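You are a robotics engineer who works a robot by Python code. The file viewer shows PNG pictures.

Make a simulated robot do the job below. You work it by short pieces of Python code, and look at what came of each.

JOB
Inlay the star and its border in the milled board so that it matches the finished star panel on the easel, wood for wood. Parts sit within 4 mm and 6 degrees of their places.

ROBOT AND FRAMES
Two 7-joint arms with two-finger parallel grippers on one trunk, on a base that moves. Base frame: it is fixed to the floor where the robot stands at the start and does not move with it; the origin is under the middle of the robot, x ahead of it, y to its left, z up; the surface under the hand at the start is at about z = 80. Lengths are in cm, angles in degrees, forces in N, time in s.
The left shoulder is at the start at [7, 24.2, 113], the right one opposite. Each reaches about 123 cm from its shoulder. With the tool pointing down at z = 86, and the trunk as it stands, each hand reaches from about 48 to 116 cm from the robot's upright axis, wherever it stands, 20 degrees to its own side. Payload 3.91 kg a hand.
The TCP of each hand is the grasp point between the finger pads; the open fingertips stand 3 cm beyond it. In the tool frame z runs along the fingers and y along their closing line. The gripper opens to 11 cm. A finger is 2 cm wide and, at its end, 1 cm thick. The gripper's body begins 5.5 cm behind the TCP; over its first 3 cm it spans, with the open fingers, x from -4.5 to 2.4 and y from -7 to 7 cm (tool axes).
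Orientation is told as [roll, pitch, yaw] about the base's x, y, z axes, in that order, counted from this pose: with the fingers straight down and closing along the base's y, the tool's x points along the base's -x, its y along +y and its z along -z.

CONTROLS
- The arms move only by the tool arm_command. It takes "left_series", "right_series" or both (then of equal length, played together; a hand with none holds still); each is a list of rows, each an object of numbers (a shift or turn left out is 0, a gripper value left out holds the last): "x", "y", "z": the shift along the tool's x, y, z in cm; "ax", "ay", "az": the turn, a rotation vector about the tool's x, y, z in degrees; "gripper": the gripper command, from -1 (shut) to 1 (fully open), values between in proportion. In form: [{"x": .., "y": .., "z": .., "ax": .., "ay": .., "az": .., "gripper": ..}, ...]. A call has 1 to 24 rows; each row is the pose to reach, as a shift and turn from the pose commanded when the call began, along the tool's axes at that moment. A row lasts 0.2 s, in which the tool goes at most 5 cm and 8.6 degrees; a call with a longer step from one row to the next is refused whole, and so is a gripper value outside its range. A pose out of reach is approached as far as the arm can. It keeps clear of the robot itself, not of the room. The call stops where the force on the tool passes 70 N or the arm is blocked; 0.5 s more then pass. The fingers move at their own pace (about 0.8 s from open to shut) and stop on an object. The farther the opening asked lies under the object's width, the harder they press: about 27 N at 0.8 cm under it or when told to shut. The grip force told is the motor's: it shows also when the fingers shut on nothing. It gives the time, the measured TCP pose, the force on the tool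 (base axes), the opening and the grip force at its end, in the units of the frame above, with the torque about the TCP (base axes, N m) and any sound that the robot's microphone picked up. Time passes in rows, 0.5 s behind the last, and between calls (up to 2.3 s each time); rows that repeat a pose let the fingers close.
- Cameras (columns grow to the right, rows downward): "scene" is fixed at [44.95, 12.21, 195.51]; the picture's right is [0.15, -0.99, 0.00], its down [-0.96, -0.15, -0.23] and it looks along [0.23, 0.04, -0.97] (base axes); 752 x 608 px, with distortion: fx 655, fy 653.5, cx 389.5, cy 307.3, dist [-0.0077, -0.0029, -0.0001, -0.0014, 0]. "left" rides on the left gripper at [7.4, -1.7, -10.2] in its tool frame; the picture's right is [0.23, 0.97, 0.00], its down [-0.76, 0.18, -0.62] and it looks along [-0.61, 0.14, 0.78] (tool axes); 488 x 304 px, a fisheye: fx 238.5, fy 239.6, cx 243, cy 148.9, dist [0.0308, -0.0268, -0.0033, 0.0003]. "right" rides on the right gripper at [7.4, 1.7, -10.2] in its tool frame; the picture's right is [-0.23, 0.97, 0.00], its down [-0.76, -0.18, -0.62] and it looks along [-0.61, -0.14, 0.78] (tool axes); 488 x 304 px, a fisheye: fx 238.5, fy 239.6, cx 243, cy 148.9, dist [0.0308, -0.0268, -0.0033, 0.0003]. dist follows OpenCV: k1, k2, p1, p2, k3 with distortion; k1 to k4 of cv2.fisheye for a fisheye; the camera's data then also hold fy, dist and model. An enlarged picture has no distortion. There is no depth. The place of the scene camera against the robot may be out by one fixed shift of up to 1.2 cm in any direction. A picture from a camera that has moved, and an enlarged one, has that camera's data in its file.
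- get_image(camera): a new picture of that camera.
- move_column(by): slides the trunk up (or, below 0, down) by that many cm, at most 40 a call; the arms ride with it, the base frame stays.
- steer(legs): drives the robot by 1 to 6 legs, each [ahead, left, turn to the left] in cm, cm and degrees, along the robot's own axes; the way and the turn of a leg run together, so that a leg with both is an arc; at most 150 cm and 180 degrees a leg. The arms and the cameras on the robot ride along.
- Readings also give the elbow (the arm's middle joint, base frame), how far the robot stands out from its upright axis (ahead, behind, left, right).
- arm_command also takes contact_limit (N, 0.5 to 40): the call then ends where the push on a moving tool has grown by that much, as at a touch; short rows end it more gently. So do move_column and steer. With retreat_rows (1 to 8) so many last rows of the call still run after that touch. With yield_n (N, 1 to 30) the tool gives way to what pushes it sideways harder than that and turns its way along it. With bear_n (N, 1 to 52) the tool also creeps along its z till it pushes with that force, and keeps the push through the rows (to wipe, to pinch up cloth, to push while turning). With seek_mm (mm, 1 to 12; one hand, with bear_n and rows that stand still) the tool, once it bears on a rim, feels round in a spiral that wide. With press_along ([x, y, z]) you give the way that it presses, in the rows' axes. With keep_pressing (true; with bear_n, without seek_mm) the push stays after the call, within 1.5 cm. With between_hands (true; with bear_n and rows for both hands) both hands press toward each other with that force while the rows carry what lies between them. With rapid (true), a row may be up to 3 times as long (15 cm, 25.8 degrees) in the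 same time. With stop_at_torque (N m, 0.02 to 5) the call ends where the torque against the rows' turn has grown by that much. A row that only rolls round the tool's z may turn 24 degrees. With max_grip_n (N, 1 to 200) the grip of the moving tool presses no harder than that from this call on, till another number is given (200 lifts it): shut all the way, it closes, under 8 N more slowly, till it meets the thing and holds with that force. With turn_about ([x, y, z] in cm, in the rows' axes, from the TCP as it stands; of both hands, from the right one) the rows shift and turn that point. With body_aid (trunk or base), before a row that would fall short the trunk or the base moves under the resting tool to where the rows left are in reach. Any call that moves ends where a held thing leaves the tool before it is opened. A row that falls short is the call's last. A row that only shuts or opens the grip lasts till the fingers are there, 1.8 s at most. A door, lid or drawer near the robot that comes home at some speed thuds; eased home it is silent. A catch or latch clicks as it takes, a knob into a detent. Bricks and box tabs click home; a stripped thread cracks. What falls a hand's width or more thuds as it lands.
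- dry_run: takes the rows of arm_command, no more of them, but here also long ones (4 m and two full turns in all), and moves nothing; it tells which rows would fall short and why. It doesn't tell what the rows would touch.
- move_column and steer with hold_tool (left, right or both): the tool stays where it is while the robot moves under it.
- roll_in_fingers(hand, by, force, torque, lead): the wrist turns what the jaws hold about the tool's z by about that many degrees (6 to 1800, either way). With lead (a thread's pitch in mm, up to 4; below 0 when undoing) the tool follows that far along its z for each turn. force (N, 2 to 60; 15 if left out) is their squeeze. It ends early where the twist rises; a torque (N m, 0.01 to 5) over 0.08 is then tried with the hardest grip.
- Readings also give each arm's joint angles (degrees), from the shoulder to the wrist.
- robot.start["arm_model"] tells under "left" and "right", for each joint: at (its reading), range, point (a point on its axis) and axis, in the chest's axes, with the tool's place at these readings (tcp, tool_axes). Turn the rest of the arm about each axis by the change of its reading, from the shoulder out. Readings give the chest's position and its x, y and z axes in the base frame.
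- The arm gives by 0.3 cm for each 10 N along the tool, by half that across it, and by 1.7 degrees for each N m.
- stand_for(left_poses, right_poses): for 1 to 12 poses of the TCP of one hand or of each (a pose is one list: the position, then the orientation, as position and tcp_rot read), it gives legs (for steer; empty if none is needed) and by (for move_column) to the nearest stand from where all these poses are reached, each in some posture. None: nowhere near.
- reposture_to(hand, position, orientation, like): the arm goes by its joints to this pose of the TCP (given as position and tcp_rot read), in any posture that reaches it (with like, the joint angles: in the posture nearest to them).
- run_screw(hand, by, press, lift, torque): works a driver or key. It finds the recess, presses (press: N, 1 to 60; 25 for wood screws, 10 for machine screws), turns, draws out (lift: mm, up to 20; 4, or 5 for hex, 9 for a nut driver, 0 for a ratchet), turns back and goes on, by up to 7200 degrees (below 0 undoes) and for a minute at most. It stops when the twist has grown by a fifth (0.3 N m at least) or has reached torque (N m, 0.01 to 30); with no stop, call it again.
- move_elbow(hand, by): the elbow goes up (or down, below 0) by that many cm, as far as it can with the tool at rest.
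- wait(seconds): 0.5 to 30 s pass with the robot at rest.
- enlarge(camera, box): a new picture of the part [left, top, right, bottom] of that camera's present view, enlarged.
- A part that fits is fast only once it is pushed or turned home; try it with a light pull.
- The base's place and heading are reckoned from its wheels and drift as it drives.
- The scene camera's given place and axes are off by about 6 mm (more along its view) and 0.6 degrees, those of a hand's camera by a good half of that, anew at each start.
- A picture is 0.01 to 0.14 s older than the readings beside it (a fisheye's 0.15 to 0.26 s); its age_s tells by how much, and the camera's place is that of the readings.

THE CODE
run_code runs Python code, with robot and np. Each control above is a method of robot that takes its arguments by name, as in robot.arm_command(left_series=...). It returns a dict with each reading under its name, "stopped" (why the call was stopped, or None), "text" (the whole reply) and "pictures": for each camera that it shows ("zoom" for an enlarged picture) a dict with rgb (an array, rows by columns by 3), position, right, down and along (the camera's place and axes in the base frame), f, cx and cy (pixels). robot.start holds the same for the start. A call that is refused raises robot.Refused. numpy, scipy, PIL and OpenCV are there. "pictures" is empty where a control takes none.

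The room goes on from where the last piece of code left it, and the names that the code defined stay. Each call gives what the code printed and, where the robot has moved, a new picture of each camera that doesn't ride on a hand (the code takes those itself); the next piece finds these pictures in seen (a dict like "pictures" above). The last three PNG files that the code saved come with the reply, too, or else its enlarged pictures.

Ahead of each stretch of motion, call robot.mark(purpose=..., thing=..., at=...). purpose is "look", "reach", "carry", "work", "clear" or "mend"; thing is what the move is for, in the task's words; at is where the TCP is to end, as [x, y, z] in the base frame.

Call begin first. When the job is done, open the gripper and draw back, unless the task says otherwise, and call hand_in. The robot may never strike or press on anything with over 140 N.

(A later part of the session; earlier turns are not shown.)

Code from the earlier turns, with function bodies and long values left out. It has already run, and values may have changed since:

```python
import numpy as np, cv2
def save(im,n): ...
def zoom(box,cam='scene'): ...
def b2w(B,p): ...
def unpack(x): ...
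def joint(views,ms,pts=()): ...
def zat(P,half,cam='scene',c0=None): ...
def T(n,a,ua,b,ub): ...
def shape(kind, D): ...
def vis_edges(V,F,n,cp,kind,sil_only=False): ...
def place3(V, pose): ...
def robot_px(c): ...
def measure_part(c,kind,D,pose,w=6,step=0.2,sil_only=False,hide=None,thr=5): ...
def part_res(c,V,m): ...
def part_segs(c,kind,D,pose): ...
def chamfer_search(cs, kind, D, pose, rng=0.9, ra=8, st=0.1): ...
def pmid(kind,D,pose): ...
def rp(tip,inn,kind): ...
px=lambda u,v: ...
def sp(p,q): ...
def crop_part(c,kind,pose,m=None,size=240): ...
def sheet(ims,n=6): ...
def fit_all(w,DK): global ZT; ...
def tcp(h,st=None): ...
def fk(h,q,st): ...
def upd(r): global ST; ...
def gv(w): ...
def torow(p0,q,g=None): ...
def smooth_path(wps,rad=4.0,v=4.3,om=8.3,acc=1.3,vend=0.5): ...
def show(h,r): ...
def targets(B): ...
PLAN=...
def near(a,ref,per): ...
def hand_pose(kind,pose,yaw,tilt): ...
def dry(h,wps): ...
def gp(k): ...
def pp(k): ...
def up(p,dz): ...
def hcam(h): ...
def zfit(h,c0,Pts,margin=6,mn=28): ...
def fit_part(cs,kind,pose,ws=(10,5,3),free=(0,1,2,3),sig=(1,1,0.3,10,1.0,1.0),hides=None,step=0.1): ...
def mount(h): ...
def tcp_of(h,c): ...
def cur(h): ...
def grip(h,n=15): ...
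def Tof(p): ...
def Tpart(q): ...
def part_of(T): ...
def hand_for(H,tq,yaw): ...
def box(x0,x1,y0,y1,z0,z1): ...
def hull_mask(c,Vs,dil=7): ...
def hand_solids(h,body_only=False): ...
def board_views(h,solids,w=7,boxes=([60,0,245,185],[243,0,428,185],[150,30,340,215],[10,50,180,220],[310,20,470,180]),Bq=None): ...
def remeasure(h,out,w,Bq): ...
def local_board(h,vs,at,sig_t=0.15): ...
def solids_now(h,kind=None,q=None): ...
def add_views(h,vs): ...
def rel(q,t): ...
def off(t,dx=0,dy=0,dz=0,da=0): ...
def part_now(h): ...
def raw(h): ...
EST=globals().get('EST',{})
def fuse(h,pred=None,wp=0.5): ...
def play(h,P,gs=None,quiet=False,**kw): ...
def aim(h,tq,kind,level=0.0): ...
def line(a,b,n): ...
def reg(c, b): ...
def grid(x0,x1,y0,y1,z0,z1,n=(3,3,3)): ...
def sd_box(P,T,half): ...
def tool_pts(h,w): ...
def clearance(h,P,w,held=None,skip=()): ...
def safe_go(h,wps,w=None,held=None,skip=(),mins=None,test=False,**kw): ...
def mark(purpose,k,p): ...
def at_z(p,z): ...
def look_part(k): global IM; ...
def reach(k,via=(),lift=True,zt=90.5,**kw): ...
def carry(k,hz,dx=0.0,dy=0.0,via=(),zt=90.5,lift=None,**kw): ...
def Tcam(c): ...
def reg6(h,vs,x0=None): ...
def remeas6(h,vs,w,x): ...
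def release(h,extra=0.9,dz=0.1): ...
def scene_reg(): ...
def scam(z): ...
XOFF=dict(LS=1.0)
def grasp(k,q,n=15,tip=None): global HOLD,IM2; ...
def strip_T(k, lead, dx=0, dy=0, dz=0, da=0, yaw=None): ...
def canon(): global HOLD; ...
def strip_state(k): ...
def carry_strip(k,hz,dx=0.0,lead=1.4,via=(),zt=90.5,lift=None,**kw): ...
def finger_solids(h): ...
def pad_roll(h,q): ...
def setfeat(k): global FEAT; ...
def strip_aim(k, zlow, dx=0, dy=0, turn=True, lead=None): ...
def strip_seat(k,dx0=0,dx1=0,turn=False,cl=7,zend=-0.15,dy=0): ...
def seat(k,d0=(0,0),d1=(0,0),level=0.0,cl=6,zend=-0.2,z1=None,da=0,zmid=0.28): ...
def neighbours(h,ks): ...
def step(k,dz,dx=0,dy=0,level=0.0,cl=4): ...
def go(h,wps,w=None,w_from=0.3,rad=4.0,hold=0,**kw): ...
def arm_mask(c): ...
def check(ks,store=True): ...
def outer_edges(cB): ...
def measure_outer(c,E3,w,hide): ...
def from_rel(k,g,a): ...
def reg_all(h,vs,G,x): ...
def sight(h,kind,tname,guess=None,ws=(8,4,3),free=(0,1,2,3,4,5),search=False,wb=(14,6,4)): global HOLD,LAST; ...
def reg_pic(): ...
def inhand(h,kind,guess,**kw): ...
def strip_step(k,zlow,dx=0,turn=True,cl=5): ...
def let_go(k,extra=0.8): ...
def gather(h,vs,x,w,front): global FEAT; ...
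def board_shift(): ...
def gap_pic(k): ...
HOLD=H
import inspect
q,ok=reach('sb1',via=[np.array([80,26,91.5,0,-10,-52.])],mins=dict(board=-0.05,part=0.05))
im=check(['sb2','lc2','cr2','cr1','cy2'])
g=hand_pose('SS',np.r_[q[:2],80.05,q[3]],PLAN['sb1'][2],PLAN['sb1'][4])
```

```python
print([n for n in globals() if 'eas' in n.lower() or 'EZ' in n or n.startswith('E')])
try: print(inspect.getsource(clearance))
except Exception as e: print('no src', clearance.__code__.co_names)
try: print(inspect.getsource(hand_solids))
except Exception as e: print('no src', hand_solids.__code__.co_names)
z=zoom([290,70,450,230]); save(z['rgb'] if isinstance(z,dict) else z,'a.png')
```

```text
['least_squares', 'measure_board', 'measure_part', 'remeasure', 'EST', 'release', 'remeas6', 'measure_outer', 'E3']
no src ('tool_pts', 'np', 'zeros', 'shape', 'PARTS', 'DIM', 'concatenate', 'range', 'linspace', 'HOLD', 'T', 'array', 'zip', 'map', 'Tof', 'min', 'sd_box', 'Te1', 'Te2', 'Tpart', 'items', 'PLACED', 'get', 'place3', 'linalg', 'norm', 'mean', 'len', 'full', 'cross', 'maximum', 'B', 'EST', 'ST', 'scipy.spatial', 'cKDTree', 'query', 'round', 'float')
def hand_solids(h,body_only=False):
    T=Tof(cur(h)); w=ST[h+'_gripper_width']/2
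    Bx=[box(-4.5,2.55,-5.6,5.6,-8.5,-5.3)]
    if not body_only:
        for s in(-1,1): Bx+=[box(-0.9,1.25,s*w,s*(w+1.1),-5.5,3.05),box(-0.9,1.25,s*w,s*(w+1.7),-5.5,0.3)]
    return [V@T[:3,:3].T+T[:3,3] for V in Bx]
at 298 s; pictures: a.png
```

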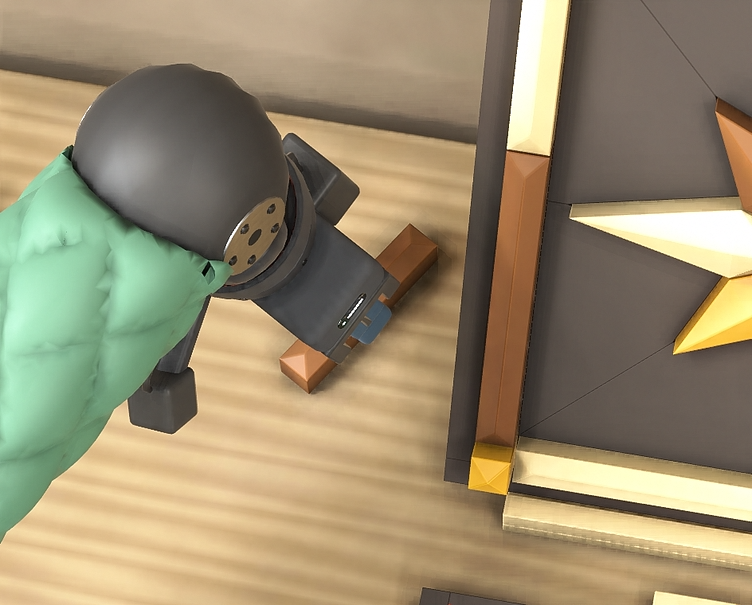

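```python
setfeat('sb1'); q2=grasp('sb1',q); save(IM2,'a.png'); canon(); print(HOLD.round(3))
a=EST['left'].copy()
lift=a+np.array([-1.5,1.5,5,0,0,0])
for via in ([np.array([87,27,91.5,0,-20,-55.])],[np.array([86,25,91.5,0,-20,-60.])]):
    print(carry_strip('sb1',1.4,dx=-1.0,lead=1.6,zt=90.5,via=via,lift=lift,test=True))
```

```text
grasp [100.7   27.67  83.93   0.   -20.   -32.04] from [ 99.89  28.71  86.8   -0.26 -19.96 -32.03]
  left t 299.3 stop None [100.64, 27.86, 84.03] [0.1, -20.3, -31.9] F [-0.1, 0.6, 0.2] T [0.02, 0.0, -0.03] w 4.21 0.1 q [70.4, 37.6, -67.4, 73.2, 71.9, -74.3, -0.3] {}
  left t 301.2 stop None [100.63, 27.89, 84.04] [0.1, -20.0, -31.8] F [0.2, 0.6, 0.4] T [-0.01, -0.02, 0.0] w 1.82 13.2 q [70.5, 37.5, -67.4, 73.1, 71.9, -74.7, -0.2] {}
  pad offset (np.float64(0.01), np.float64(0.0005)) depth 3.96
  held [101.32  27.19  80.12 -31.94   0.01   0.  ] 221 201 0.27 grip pt in tool [0.6  0.01 3.96] cur [100.64  27.6   84.05   0.14 -19.96 -31.93]
[[ 0.94   0.    -0.341  0.601]
 [ 0.001 -1.     0.002  0.006]
 [-0.341 -0.002 -0.94   3.964]
 [ 0.     0.     0.     1.   ]]
  target [ 84.3   13.1   85.23   0.12 -21.56 -91.04]
  rows 12 clear ({'easel': 1.2, 'wall': 5.7, 'part': 6.3, 'board': 8.0, 'hand': 50.5}, 'cr1') ({'easel': 2.3, 'wall': 15.8, 'part': 1.0, 'board': 0.8, 'hand': 35.5}, 'cr1')
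True
  target [ 84.3   13.1   85.23   0.12 -21.56 -91.04]
  rows 12 clear ({'easel': 1.1, 'wall': 5.7, 'part': 5.8, 'board': 7.5, 'hand': 49.7}, 'cr1') ({'easel': 1.3, 'wall': 15.3, 'part': 1.0, 'board': 0.8, 'hand': 35.5}, 'cr1')
True
at 301 s; pictures: scene, a.png
```

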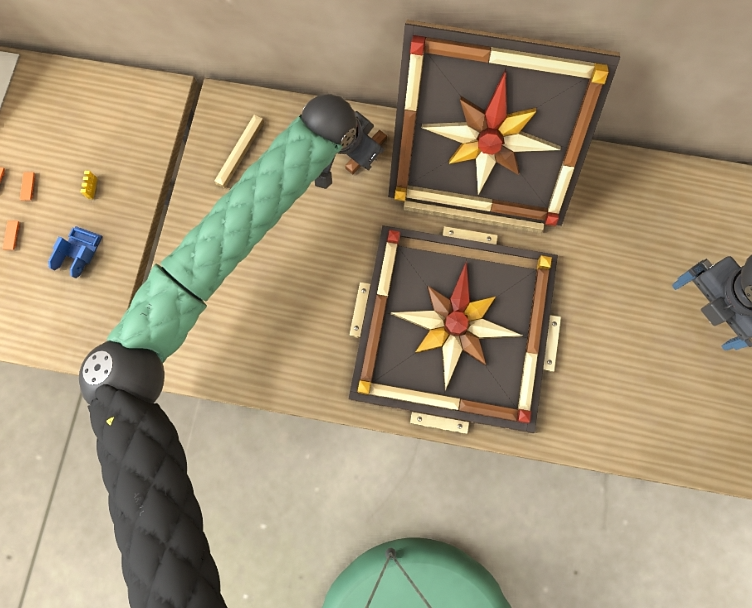

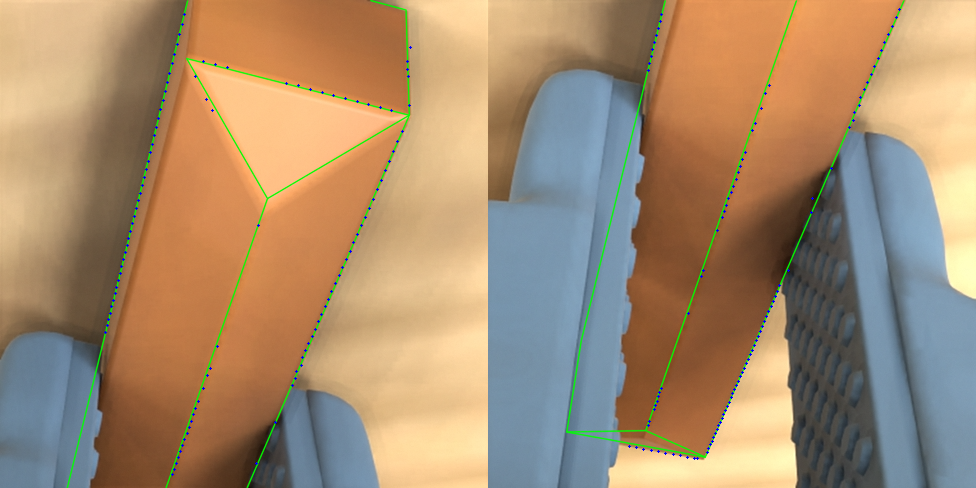

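```python
lift=a+np.array([-2.5,2.0,5,0,0,0])
for via in ([np.array([84,28,91,0,-20,-58.])],[np.array([83,26,91,0,-20,-62.])],[np.array([85,28,91,0,-20,-55.])]):
    print(carry_strip('sb1',1.4,dx=-1.0,lead=1.6,zt=90.0,via=via,lift=lift,test=True))
t=hand_for(HOLD,strip_T('sb1',1.6,dx=-1.0),PLAN['sb1'][3])
print(dry('left',[lift,np.array([84,28,91,0,-20,-58.]),at_z(t,90),t]))
for dz in (4,2,1,0): print(dz,clearance('left',np.array([up(t,dz)]),1.8,skip=('sb1',)))
```

```text
target [ 84.3   13.1   85.23   0.12 -21.56 -91.04]
  rows 13 clear ({'easel': 1.2, 'wall': 5.7, 'part': 99.0, 'board': 8.5, 'hand': 51.6}, None) ({'easel': 2.9, 'wall': 15.1, 'part': 0.8, 'board': 0.8, 'hand': 35.6}, 'cr1')
True
  target [ 84.3   13.1   85.23   0.12 -21.56 -91.04]
  rows 12 clear ({'easel': 1.2, 'wall': 5.7, 'part': 5.8, 'board': 7.4, 'hand': 50.6}, 'cr1') ({'easel': 2.4, 'wall': 16.3, 'part': 0.9, 'board': 0.8, 'hand': 35.5}, 'cr1')
True
  target [ 84.3   13.1   85.23   0.12 -21.56 -91.04]
  rows 13 clear ({'easel': 1.2, 'wall': 5.7, 'part': 99.0, 'board': 8.4, 'hand': 51.5}, None) ({'easel': 2.9, 'wall': 15.1, 'part': 0.8, 'board': 0.8, 'hand': 35.6}, 'cr1')
True
every row is in reach
4 ({'easel': 4.4, 'wall': 21.6, 'part': 4.6, 'board': 4.2, 'hand': 37.4}, 'rb2')
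2 ({'easel': 3.4, 'wall': 21.6, 'part': 4.4, 'board': 2.2, 'hand': 37.5}, 'cr1')
1 ({'easel': 3.3, 'wall': 21.6, 'part': 3.6, 'board': 1.2, 'hand': 37.6}, 'rb2')
0 ({'easel': 3.0, 'wall': 21.6, 'part': 3.6, 'board': 0.2, 'hand': 37.7}, 'rb2')
at 301 s; pictures: scene
```

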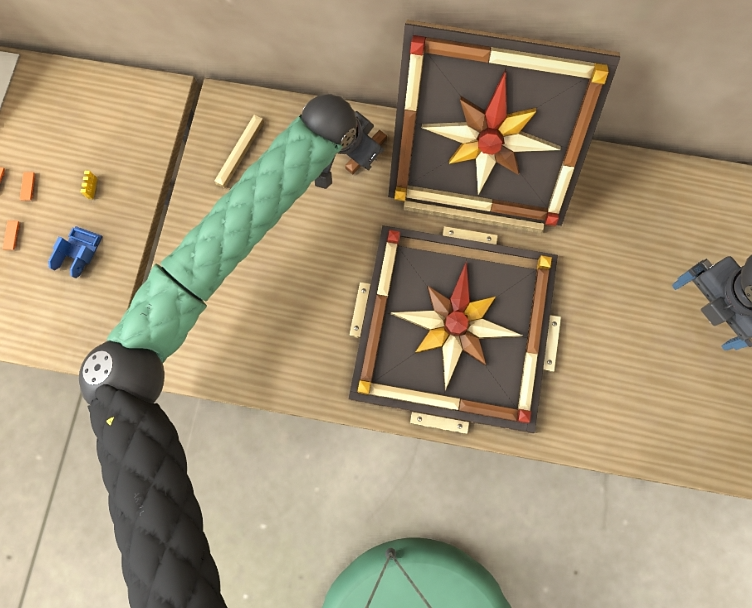

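```python
qq,ends=carry_strip('sb1',1.4,dx=-1.0,lead=1.6,zt=90.5,via=[np.array([84.5,28,91.2,0,-20,-57.])],lift=lift)
save(LAST['im'],'a.png'); save(reg_pic(),'b.png')
```

```text
target [ 84.3   13.1   85.23   0.12 -21.56 -91.04]
  rows 13 clear ({'easel': 1.2, 'wall': 5.7, 'part': 99.0, 'board': 8.5, 'hand': 51.6}, None) ({'easel': 2.9, 'wall': 15.2, 'part': 0.9, 'board': 0.8, 'hand': 35.6}, 'cr1')
  left t 304.3 stop None [84.3, 12.95, 86.57] [0.3, -21.9, -90.8] F [-0.2, 0.4, -0.7] T [0.01, 0.0, 0.01] w 1.82 13.0 q [68.5, 39.1, -67.6, 93.4, 87.5, -82.1, -40.9] {}
  pad offset (np.float64(-0.002), np.float64(0.002)) depth 3.89
  sight far_s at [-1.37  0.17  1.39] yaw,roll,pitch [ 0.18 -0.37  1.85] | part 219 217 0.11 | board [-0.07  0.03  0.09  0.09  0.05  0.13] 479 0.095 | hand [ 84.11  12.69  86.56   0.41 -21.74 -90.93]
  strip: camera end [-1.375  0.18   1.231] other end [-1.37   0.15   1.548] yaw,roll,pitch [ 0.18 -0.37  1.85]
at 304 s; pictures: scene, a.png, b.png
```

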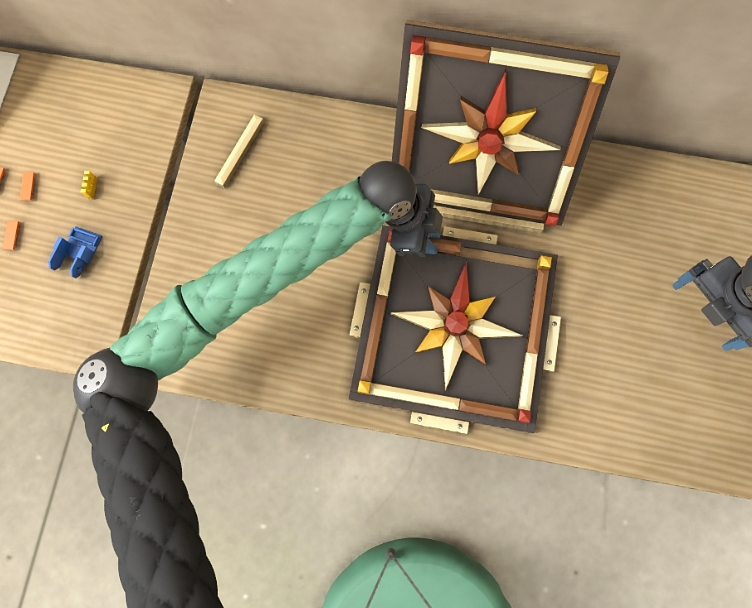

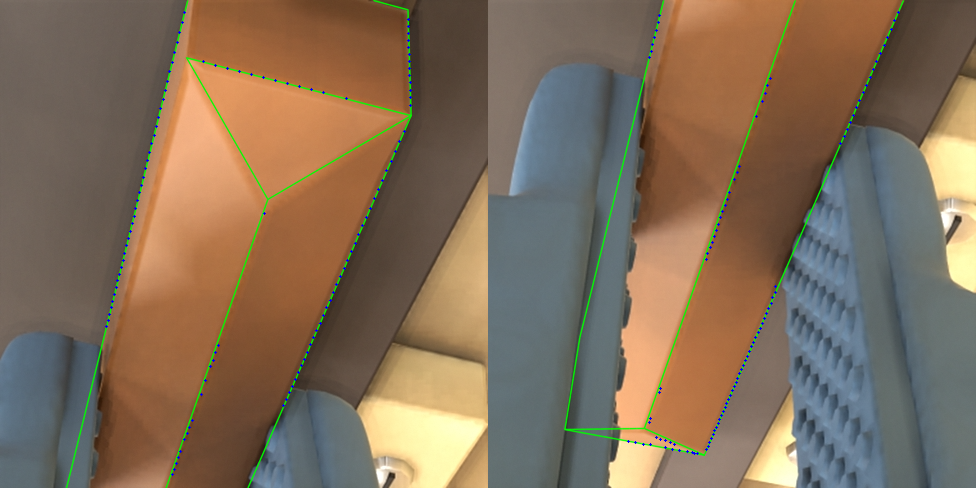

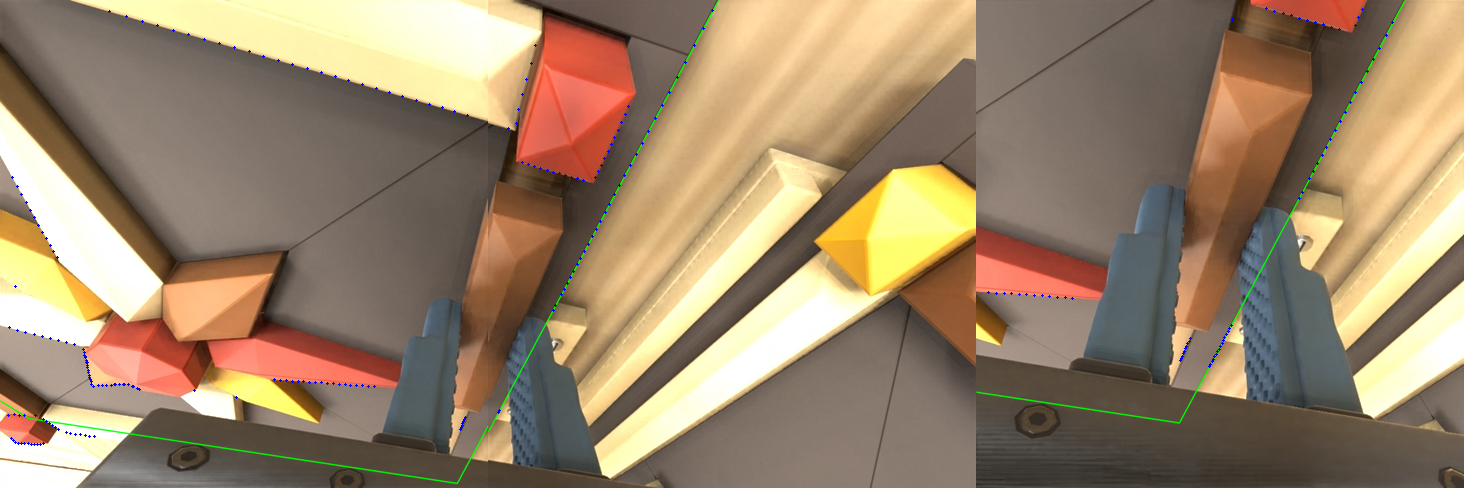

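```python
qq,ends=strip_step('sb1',0.78,dx=-0.45,turn=False)
save(LAST['im'],'a.png')
```

```text
step [ 0.2   0.92 -0.45  0.   -0.    0.  ]
  left t 306.1 stop None [84.56, 14.07, 86.16] [0.2, -21.9, -90.8] F [0.7, -0.4, 0.1] T [0.0, 0.01, 0.0] w 1.82 13.1 q [68.2, 39.6, -67.4, 92.9, 87.5, -82.0, -42.0] {}
  pad offset (np.float64(-0.002), np.float64(0.0017)) depth 3.89
  sight far_s at [-0.37 -0.06  1.01] yaw,roll,pitch [ 0.26 -0.37  1.81] | part 224 219 0.13 | board [-0.16  0.08  0.18  0.18  0.11  0.14] 465 0.111 | hand [ 84.35  13.69  86.18   0.4  -21.73 -90.85]
  strip: camera end [-0.373 -0.039  0.854] other end [-0.368 -0.083  1.164] yaw,roll,pitch [ 0.26 -0.37  1.81]
at 306 s; pictures: scene, a.png
```

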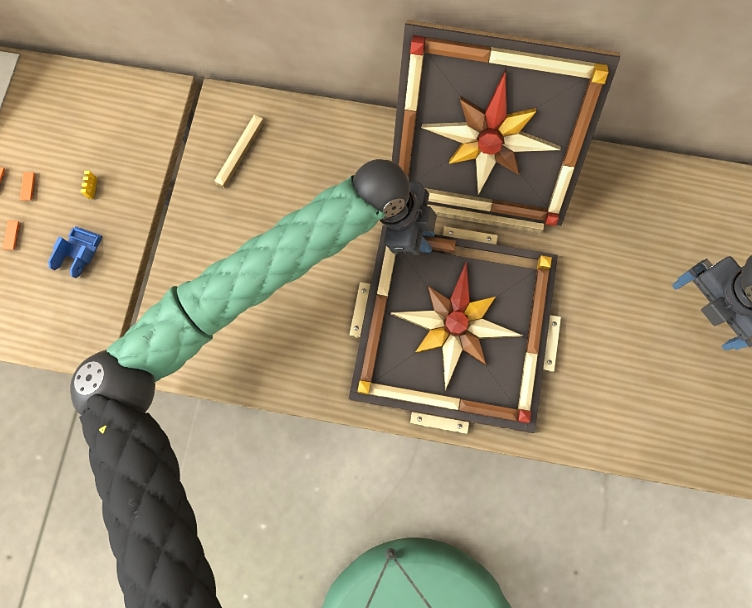

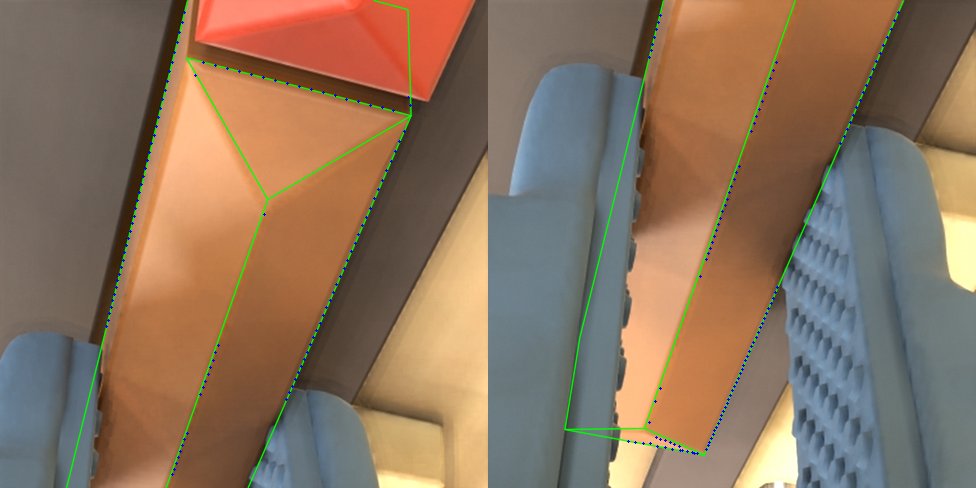

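```python
H0=HOLD.copy()
qq,ends=strip_seat('sb1',-0.35,0.04)
save(LAST['im'],'a.png'); print(H0.round(3),HOLD.round(3))
```

```text
strip: camera end [-0.373 -0.039  0.854] other end [-0.368 -0.083  1.164] yaw,roll,pitch [ 0.26 -0.37  1.81]
  seat [-0.05  0.02 -0.09 -0.    0.    0.  ]
  left t 309.3 stop stopped in row 12 (left hand): the force on the tool changed by as much as was asked; the commanded pose now lies on the row's line, as far along as the tool got [84.55, 14.32, 85.26] [0.4, -20.1, -91.0] F [0.9, -0.4, 2.0] T [-0.04, 0.01, -0.01] w 1.82 12.7 q [68.1, 39.6, -68.0, 93.0, 86.1, -82.5, -42.0] {}
  pad offset (np.float64(-0.01), np.float64(0.0003)) depth 3.86
  sight far_s at [ 0.11 -0.07  0.08] yaw,roll,pitch [ 0.15 -0.58 -0.06] | part 208 203 0.21 | board [-0.13  0.02  0.25  0.02  0.12  0.1 ] 401 0.122 | hand [ 84.36  14.02  85.25   0.6  -19.94 -91.06]
  strip: camera end [ 0.113 -0.053  0.082] other end [ 0.113 -0.078  0.071] yaw,roll,pitch [ 0.15 -0.58 -0.06]
[[ 0.94   0.001 -0.341  0.625]
 [ 0.002 -1.     0.     0.003]
 [-0.341 -0.001 -0.94   3.888]
 [ 0.     0.     0.     1.   ]] [[ 0.94   0.001 -0.342  0.648]
 [ 0.001 -1.    -0.     0.001]
 [-0.342 -0.    -0.94   3.864]
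 [ 0.     0.     0.     1.   ]]
at 309 s; pictures: scene, a.png
```

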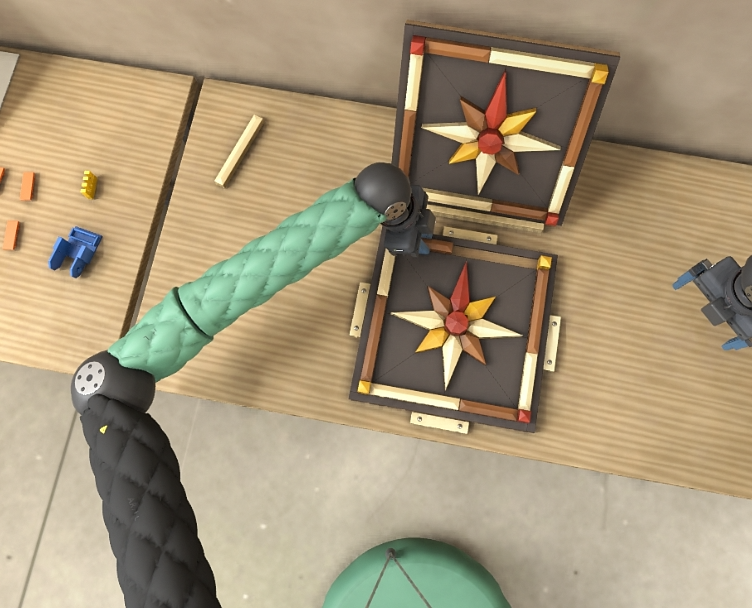

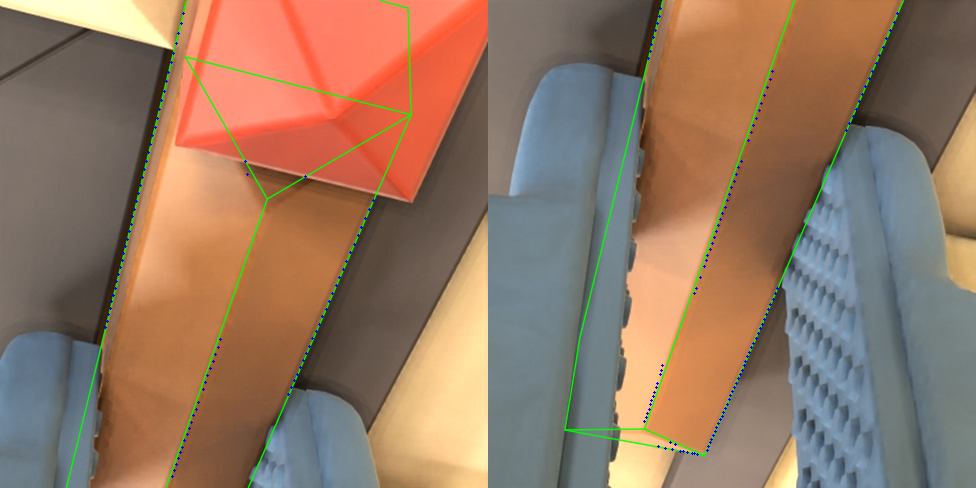

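```python
let_go('sb1',0.7)
setfeat('lc1')
print(gp('lc1').round(2),pp('lc1').round(2))
for via in ([np.array([83,27,91.5,0,-12,-62.])],[np.array([84,28,91.5,0,-12,-60.])],[]):
    print(reach('lc1',via=via,test=True,mins=dict(board=-0.05,part=0.05)))
print(dry('left',[at_z(EST['left'],90.5),np.array([84,28,91.5,0,-12,-60.]),up(gp('lc1'),4),gp('lc1')]))
for w in (1.8,2.6): print(clearance('left',np.array([pp('lc1')]),w,skip=('lc1',)))
print(dry('left',[up(pp('lc1'),4),pp('lc1')]))
```

```text
left t 310.6 stop None [84.44, 14.21, 85.38] [0.3, -19.8, -91.1] F [-0.7, -0.7, 0.3] T [0.01, 0.0, -0.01] w 2.54 0.1 q [68.2, 39.5, -68.0, 93.0, 86.2, -82.8, -41.8] {}
[ 97.93  51.23  83.99   0.     0.   -17.01] [ 84.08   0.5   85.06   0.     0.   -91.06]
  rows 15 clear ({'easel': 2.7, 'wall': 21.5, 'part': 0.3, 'board': 0.4, 'hand': 38.2}, 'sb1') ({'easel': 8.2, 'wall': 9.2, 'part': 2.3, 'board': 6.8, 'hand': 47.7}, 'lc1')
True
  rows 15 clear ({'easel': 2.7, 'wall': 21.5, 'part': 0.3, 'board': 0.4, 'hand': 38.2}, 'sb1') ({'easel': 7.6, 'wall': 9.2, 'part': 2.3, 'board': 6.7, 'hand': 47.8}, 'lc1')
True
  rows 14 clear ({'easel': 2.7, 'wall': 17.3, 'part': 0.3, 'board': 0.4, 'hand': 38.2}, 'sb1') ({'easel': 6.0, 'wall': 9.2, 'part': 2.3, 'board': 6.3, 'hand': 49.5}, 'lc1')
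True
every row is in reach
({'easel': 3.1, 'wall': 21.5, 'part': 3.7, 'board': 0.3, 'hand': 22.5}, 'rr')
({'easel': 2.7, 'wall': 21.5, 'part': 3.6, 'board': 0.3, 'hand': 22.5}, 'rr')
every row is in reach
at 311 s; pictures: scene
```

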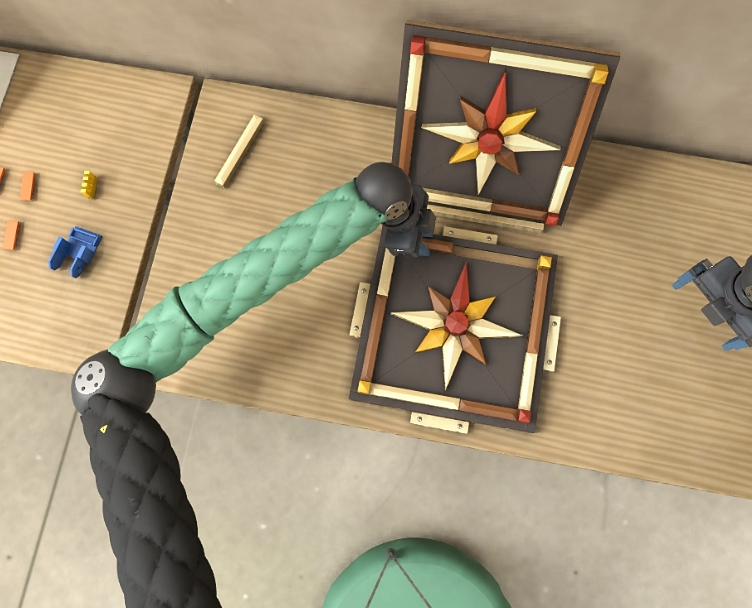

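```python
q,ok=reach('lc1',via=[np.array([85.5,28,91,0,-12,-62.])],mins=dict(board=-0.05,part=0.05))
print(q,ok); save(IM,'a.png')
im=check(['sb1','cr1','cy2','sc1']); save(im,'b.png'); setfeat('lc1')
```

```text
rows 15 clear ({'easel': 2.7, 'wall': 20.8, 'part': 0.3, 'board': 0.4, 'hand': 38.2}, 'sb1') ({'easel': 6.8, 'wall': 9.2, 'part': 2.3, 'board': 6.4, 'hand': 48.1}, 'lc1')
  left t 314.5 stop None [98.13, 51.66, 86.82] [-0.1, -0.3, -16.9] F [-0.5, -0.2, -0.1] T [0.03, -0.02, 0.01] w 4.25 0.0 q [76.4, 43.9, -69.8, 59.0, 76.0, -93.1, -4.0] {}
  look lc1 was [ 97.93  51.23  80.25 -17.01] now [ 97.93  51.06  80.21 -17.1 ] 356 356 0.07
[ 97.93329475  51.05706426  80.20922632 -17.09985474   0.           0.        ] True
sb1 far_s [ 0.04 -0.04] 0.09 317 0.07
cr1 FL [ 0.   -0.06] 0.31 78 0.08
cy2 FR [ 0.01 -0.02] -0.13 113 0.04
sc1 left_s [ 0.03 -0.02] 0.08 208 0.06
at 315 s; pictures: scene, a.png, b.png
```

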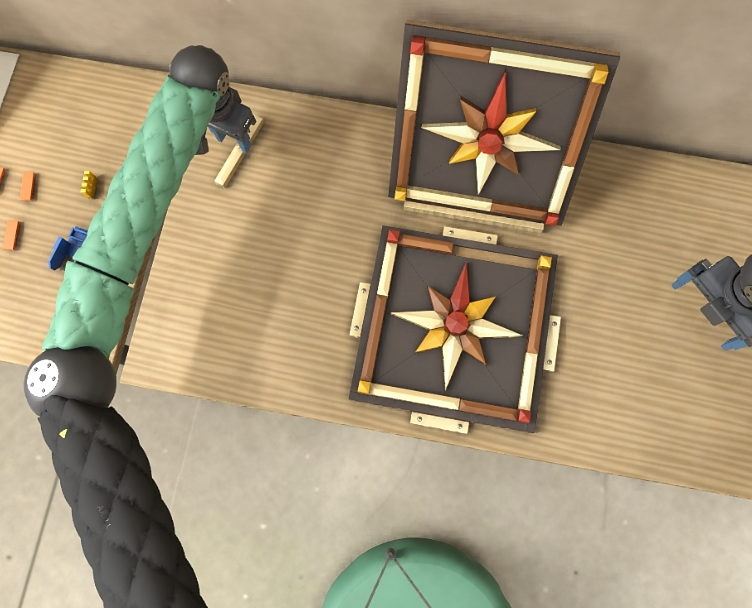

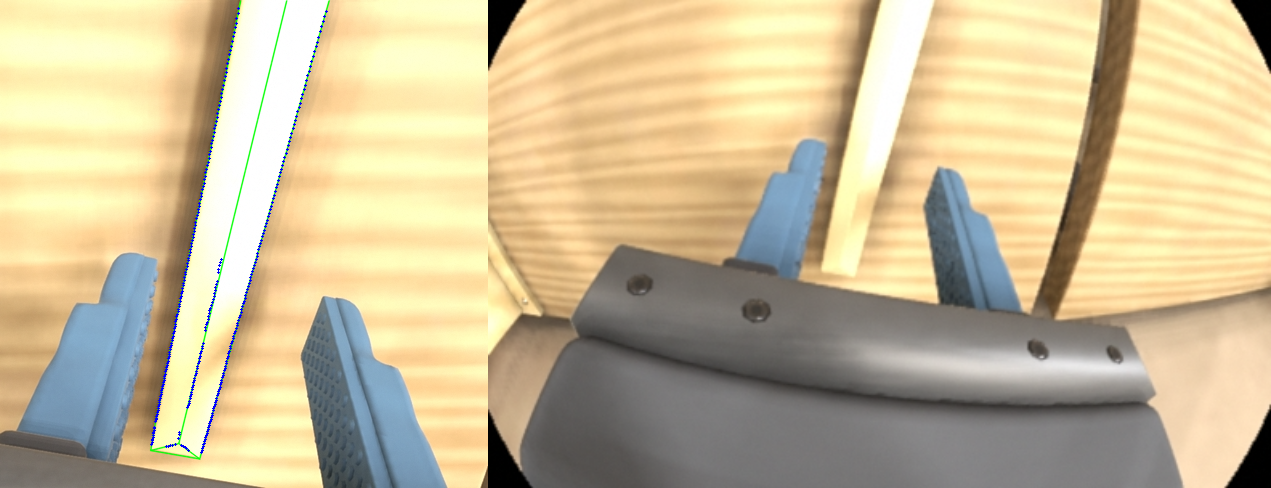

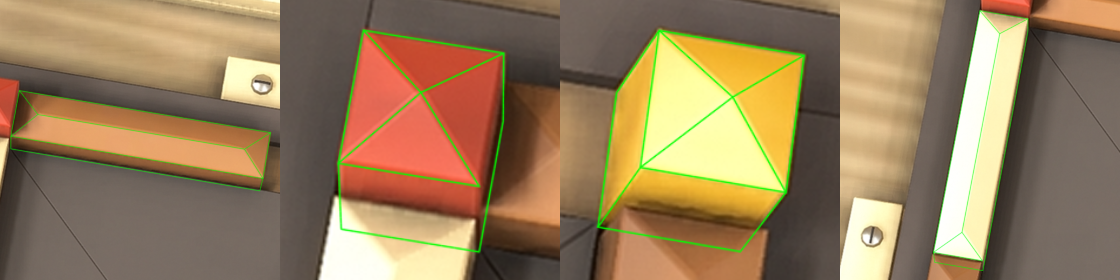

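```python
setfeat('lc1'); q2=grasp('lc1',q); save(IM2,'a.png'); canon(); print(HOLD.round(3))
for via in ([np.array([83,24,91.5,0,0,-68.])],[np.array([82.5,26,91.5,0,0,-66.])],[np.array([84,28,91.5,0,0,-62.])]):
    print(carry_strip('lc1',2.4,dx=0.8,lead=1.2,zt=91,via=via,test=True))
t=hand_for(HOLD,strip_T('lc1',1.2,dx=0.8),PLAN['lc1'][3])
print(dry('left',[at_z(EST['left'],91),np.array([83,24,91.5,0,0,-68.]),at_z(t,91),t]))
```

```text
grasp [ 96.83  51.4   83.95   0.     0.   -17.1 ] from [ 98.19  51.42  86.76   0.02  -0.35 -16.95]
  left t 315.5 stop None [96.64, 51.54, 83.96] [-0.2, 0.3, -16.9] F [1.2, -0.4, 0.4] T [-0.02, -0.01, 0.0] w 4.25 0.0 q [74.0, 45.2, -69.5, 61.5, 75.9, -92.1, -2.8] {}
  left t 317.1 stop None [96.67, 51.56, 83.97] [-0.1, 0.2, -17.3] F [0.1, 0.0, 0.3] T [-0.02, 0.0, 0.03] w 1.82 12.9 q [74.0, 45.2, -69.5, 61.5, 75.9, -92.1, -3.3] {}
  pad offset (np.float64(0.009), np.float64(-0.0053)) depth 3.69
  held [ 97.71  51.21  80.33 -17.38  -0.    -0.  ] 287 286 0.1 grip pt in tool [-1.12  0.01  3.69] cur [ 96.64  51.55  84.03  -0.12   0.06 -17.41]
[[ 1.    -0.001  0.001 -1.123]
 [-0.001 -1.    -0.002  0.006]
 [ 0.001  0.002 -1.     3.694]
 [ 0.     0.     0.     1.   ]]
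  target [ 84.12   2.5   84.99  -0.12  -1.14 -91.09]
  rows 18 clear ({'easel': 10.4, 'wall': 6.7, 'part': 99.0, 'board': 14.9, 'hand': 59.5}, None) ({'easel': 3.4, 'wall': 14.4, 'part': 0.5, 'board': 1.8, 'hand': 22.3}, 'sb1')
True
  target [ 84.12   2.5   84.99  -0.12  -1.14 -91.09]
  rows 18 clear ({'easel': 10.6, 'wall': 6.7, 'part': 99.0, 'board': 14.6, 'hand': 59.6}, None) ({'easel': 3.5, 'wall': 15.1, 'part': 0.5, 'board': 1.8, 'hand': 22.2}, 'sb1')
True
  target [ 84.12   2.5   84.99  -0.12  -1.14 -91.09]
  rows 18 clear ({'easel': 10.6, 'wall': 6.7, 'part': 99.0, 'board': 14.8, 'hand': 59.7}, None) ({'easel': 3.5, 'wall': 14.9, 'part': 0.5, 'board': 1.8, 'hand': 22.3}, 'sb1')
True
every row is in reach
at 317 s; pictures: scene, a.png
```

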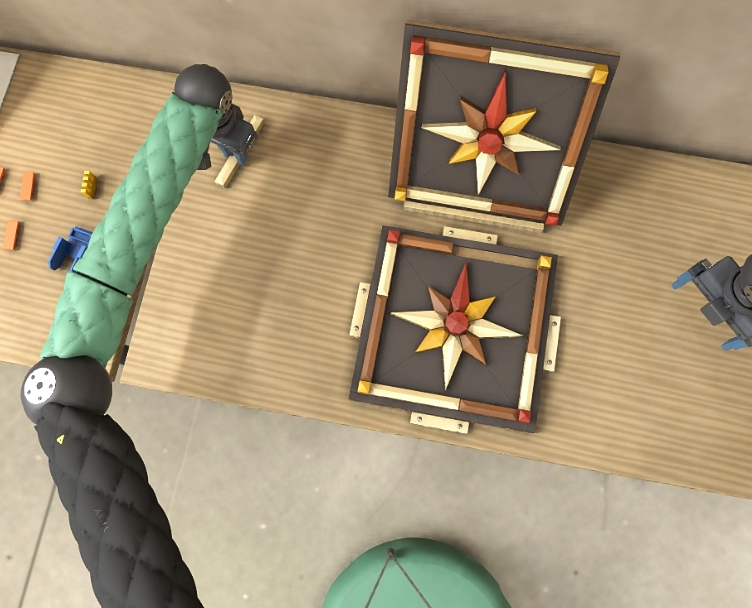

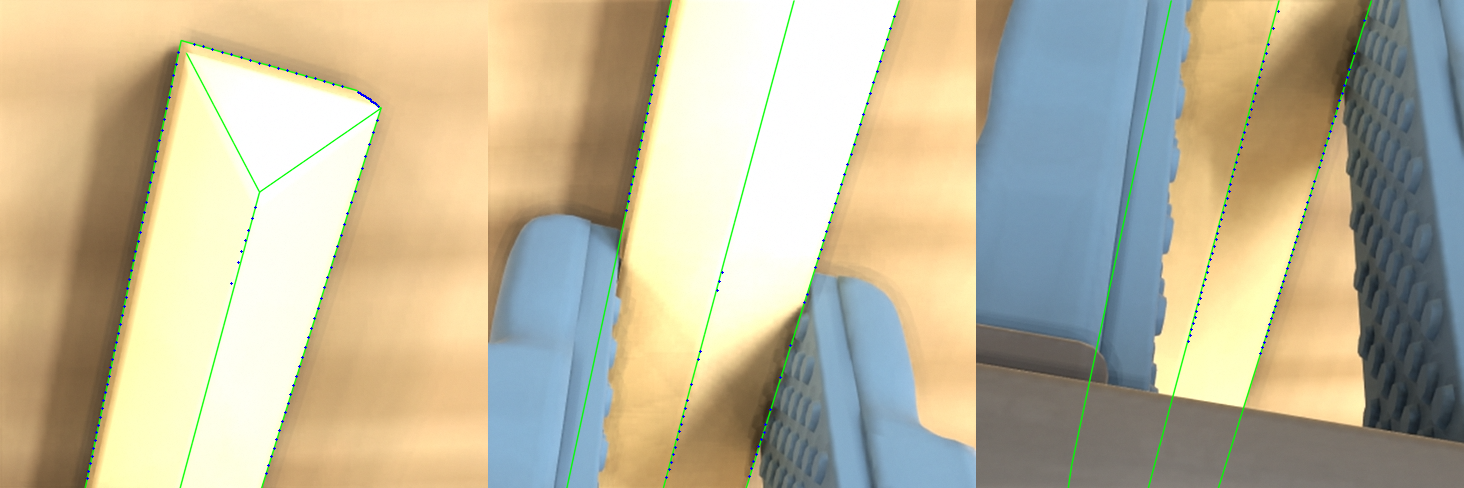

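```python
qq,ends=carry_strip('lc1',2.45,dx=0.85,lead=1.2,zt=91,via=[np.array([83.5,26,91.5,0,0,-66.])])
save(LAST['im'],'a.png'); save(reg_pic(),'b.png')
```

```text
target [ 84.12   2.55  84.99  -0.12  -1.14 -91.09]
  rows 17 clear ({'easel': 9.1, 'wall': 6.7, 'part': 99.0, 'board': 13.2, 'hand': 58.3}, None) ({'easel': 3.5, 'wall': 15.5, 'part': 0.5, 'board': 1.8, 'hand': 22.2}, 'sb1')
  left t 321.6 stop None [84.24, 2.61, 87.46] [-0.2, -1.4, -90.5] F [-0.7, 0.3, -0.7] T [0.01, 0.03, 0.03] w 1.79 13.4 q [75.3, 26.0, -75.2, 89.3, 76.9, -96.3, -29.9] {}
  pad offset (np.float64(0.009), np.float64(-0.0048)) depth 3.71
  sight far_l at [ 0.47 -0.04  2.3 ] yaw,roll,pitch [0.44 0.17 1.5 ] | part 315 315 0.1 | board [-0.08  0.12  0.19  0.09  0.07  0.02] 334 0.056 | hand [ 84.15   2.18  87.3   -0.18  -1.34 -90.65]
  strip: camera end [0.466 0.021 2.099] other end [ 0.472 -0.096  2.5  ] yaw,roll,pitch [0.44 0.17 1.5 ]
at 322 s; pictures: scene, a.png, b.png
```

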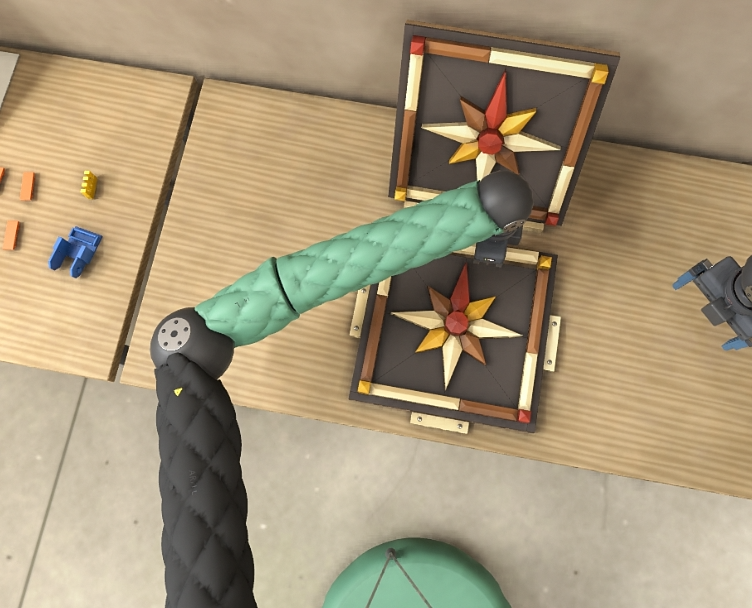

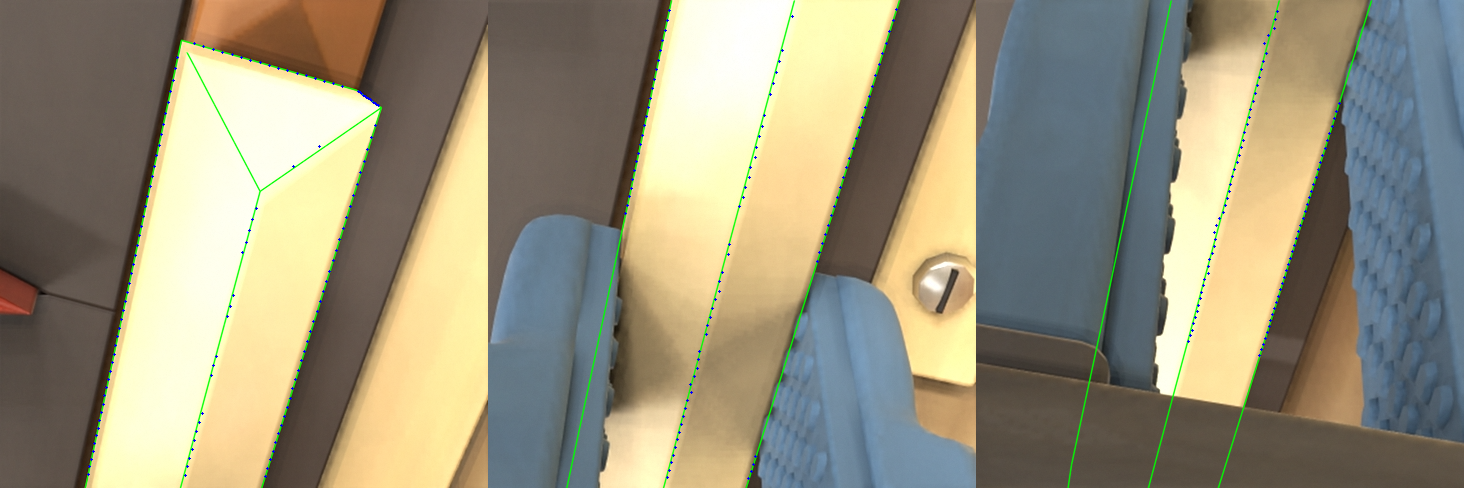

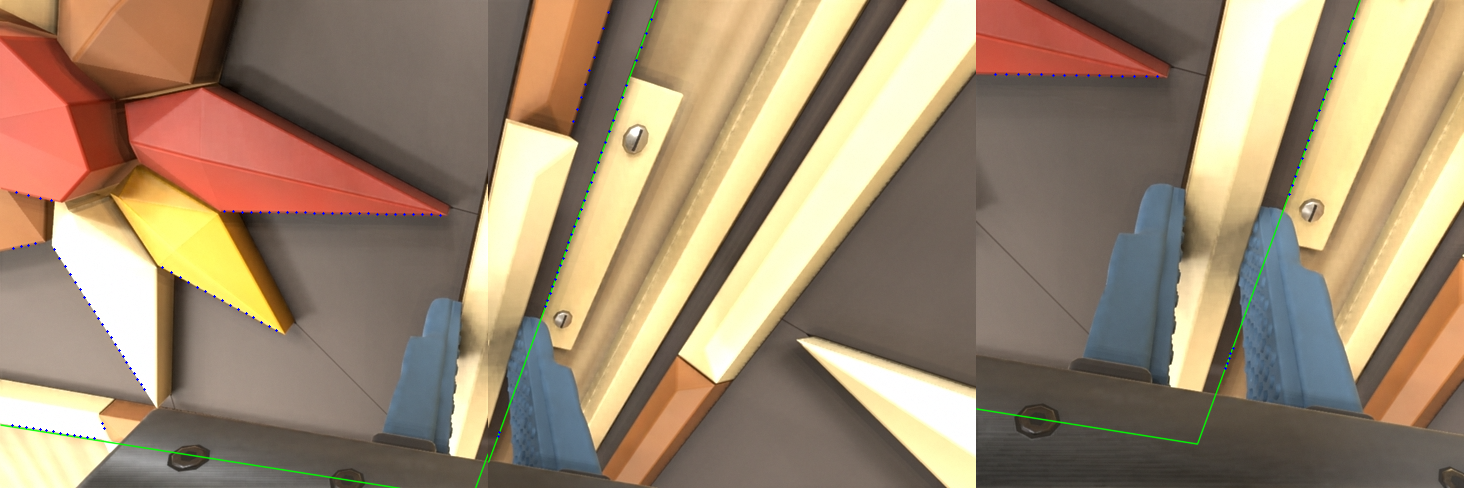

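```python
qq,ends=strip_step('lc1',1.68,dx=0.06,turn=False)
save(LAST['im'],'a.png')
try:
    save(gap_pic('lc1'),'b.png')
except Exception as e: print(e)
```

```text
step [ 0.01 -0.41 -0.42  0.    0.    0.  ]
  left t 323.0 stop None [84.29, 2.17, 87.0] [-0.2, -1.4, -90.5] F [-0.2, -0.8, -0.4] T [-0.01, 0.01, 0.02] w 1.79 13.3 q [75.0, 25.6, -75.4, 89.0, 76.6, -96.1, -29.8] {}
  pad offset (np.float64(0.009), np.float64(-0.0048)) depth 3.71
  sight far_l at [ 0.19 -0.02  1.87] yaw,roll,pitch [0.45 0.17 1.46] | part 325 325 0.12 | board [-0.06  0.1   0.06  0.13  0.13 -0.11] 329 0.057 | hand [ 84.13   1.9   86.88  -0.18  -1.33 -90.63]
  strip: camera end [0.186 0.038 1.679] other end [ 0.191 -0.084  2.069] yaw,roll,pitch [0.45 0.17 1.46]
at 323 s; pictures: scene, a.png, b.png
```

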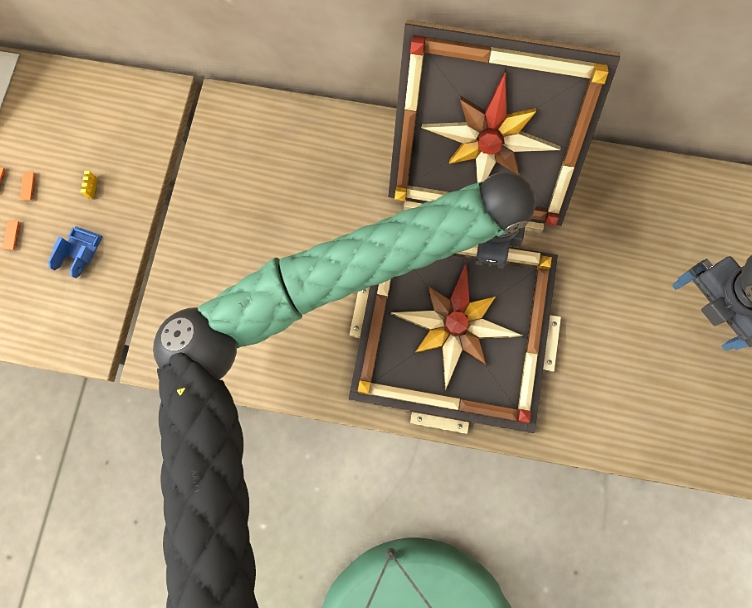

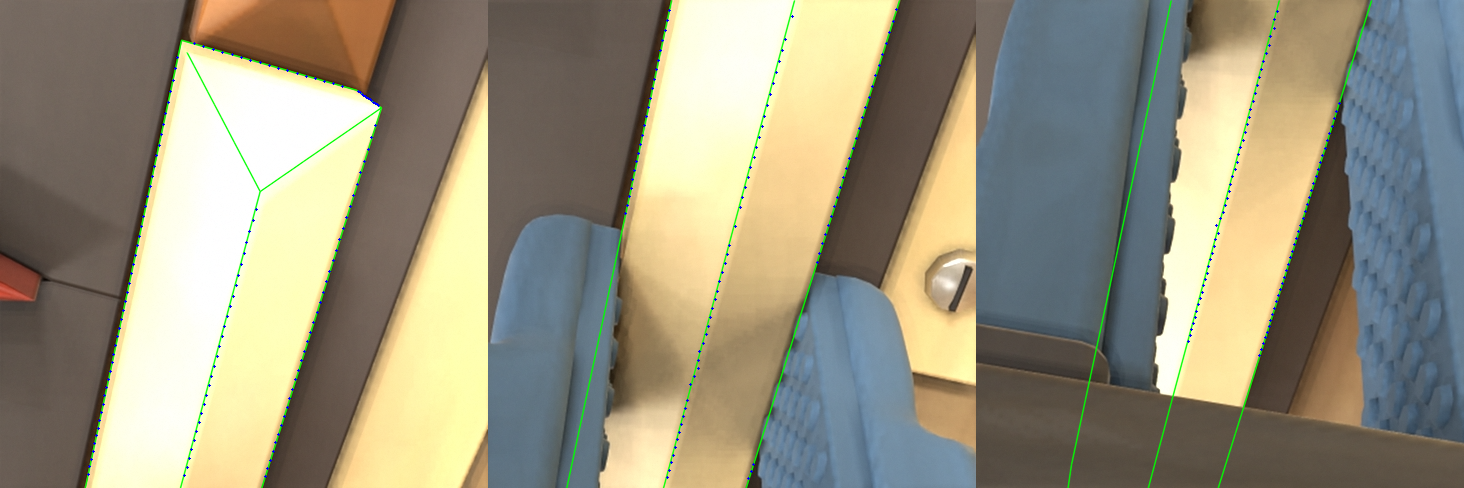

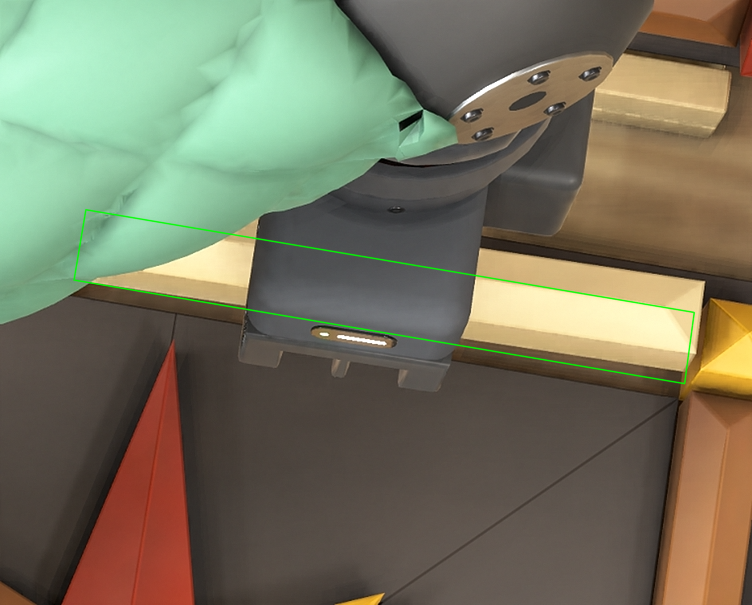

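```python
H0=HOLD.copy()
qq,ends=strip_step('lc1',0.78,dx=0.0,turn=False)
save(LAST['im'],'a.png'); print(H0.round(3),HOLD.round(3))
```

```text
step [ 0.03 -0.19 -0.9   0.   -0.    0.  ]
  left t 324.6 stop None [84.22, 1.98, 85.96] [-0.2, -1.4, -90.5] F [0.4, -0.1, -0.3] T [0.05, -0.04, 0.06] w 1.79 13.3 q [74.5, 25.4, -75.6, 88.6, 76.1, -95.6, -30.0] {}
  pad offset (np.float64(0.009), np.float64(-0.0044)) depth 3.71
  sight far_l at [-0.01 -0.13  0.94] yaw,roll,pitch [0.45 0.12 1.42] | part 303 303 0.08 | board [-0.1   0.17  0.18  0.11  0.11 -0.04] 303 0.051 | hand [ 84.22   1.69  85.95  -0.12  -1.25 -90.63]
  strip: camera end [-0.012 -0.067  0.752] other end [-0.007 -0.189  1.132] yaw,roll,pitch [0.45 0.12 1.42]
[[ 1.    -0.     0.002 -1.122]
 [-0.    -1.    -0.     0.006]
 [ 0.002  0.    -1.     3.707]
 [ 0.     0.     0.     1.   ]] [[ 1.    -0.     0.003 -1.123]
 [-0.    -1.    -0.     0.006]
 [ 0.003  0.    -1.     3.707]
 [ 0.     0.     0.     1.   ]]
at 325 s; pictures: scene, a.png
```

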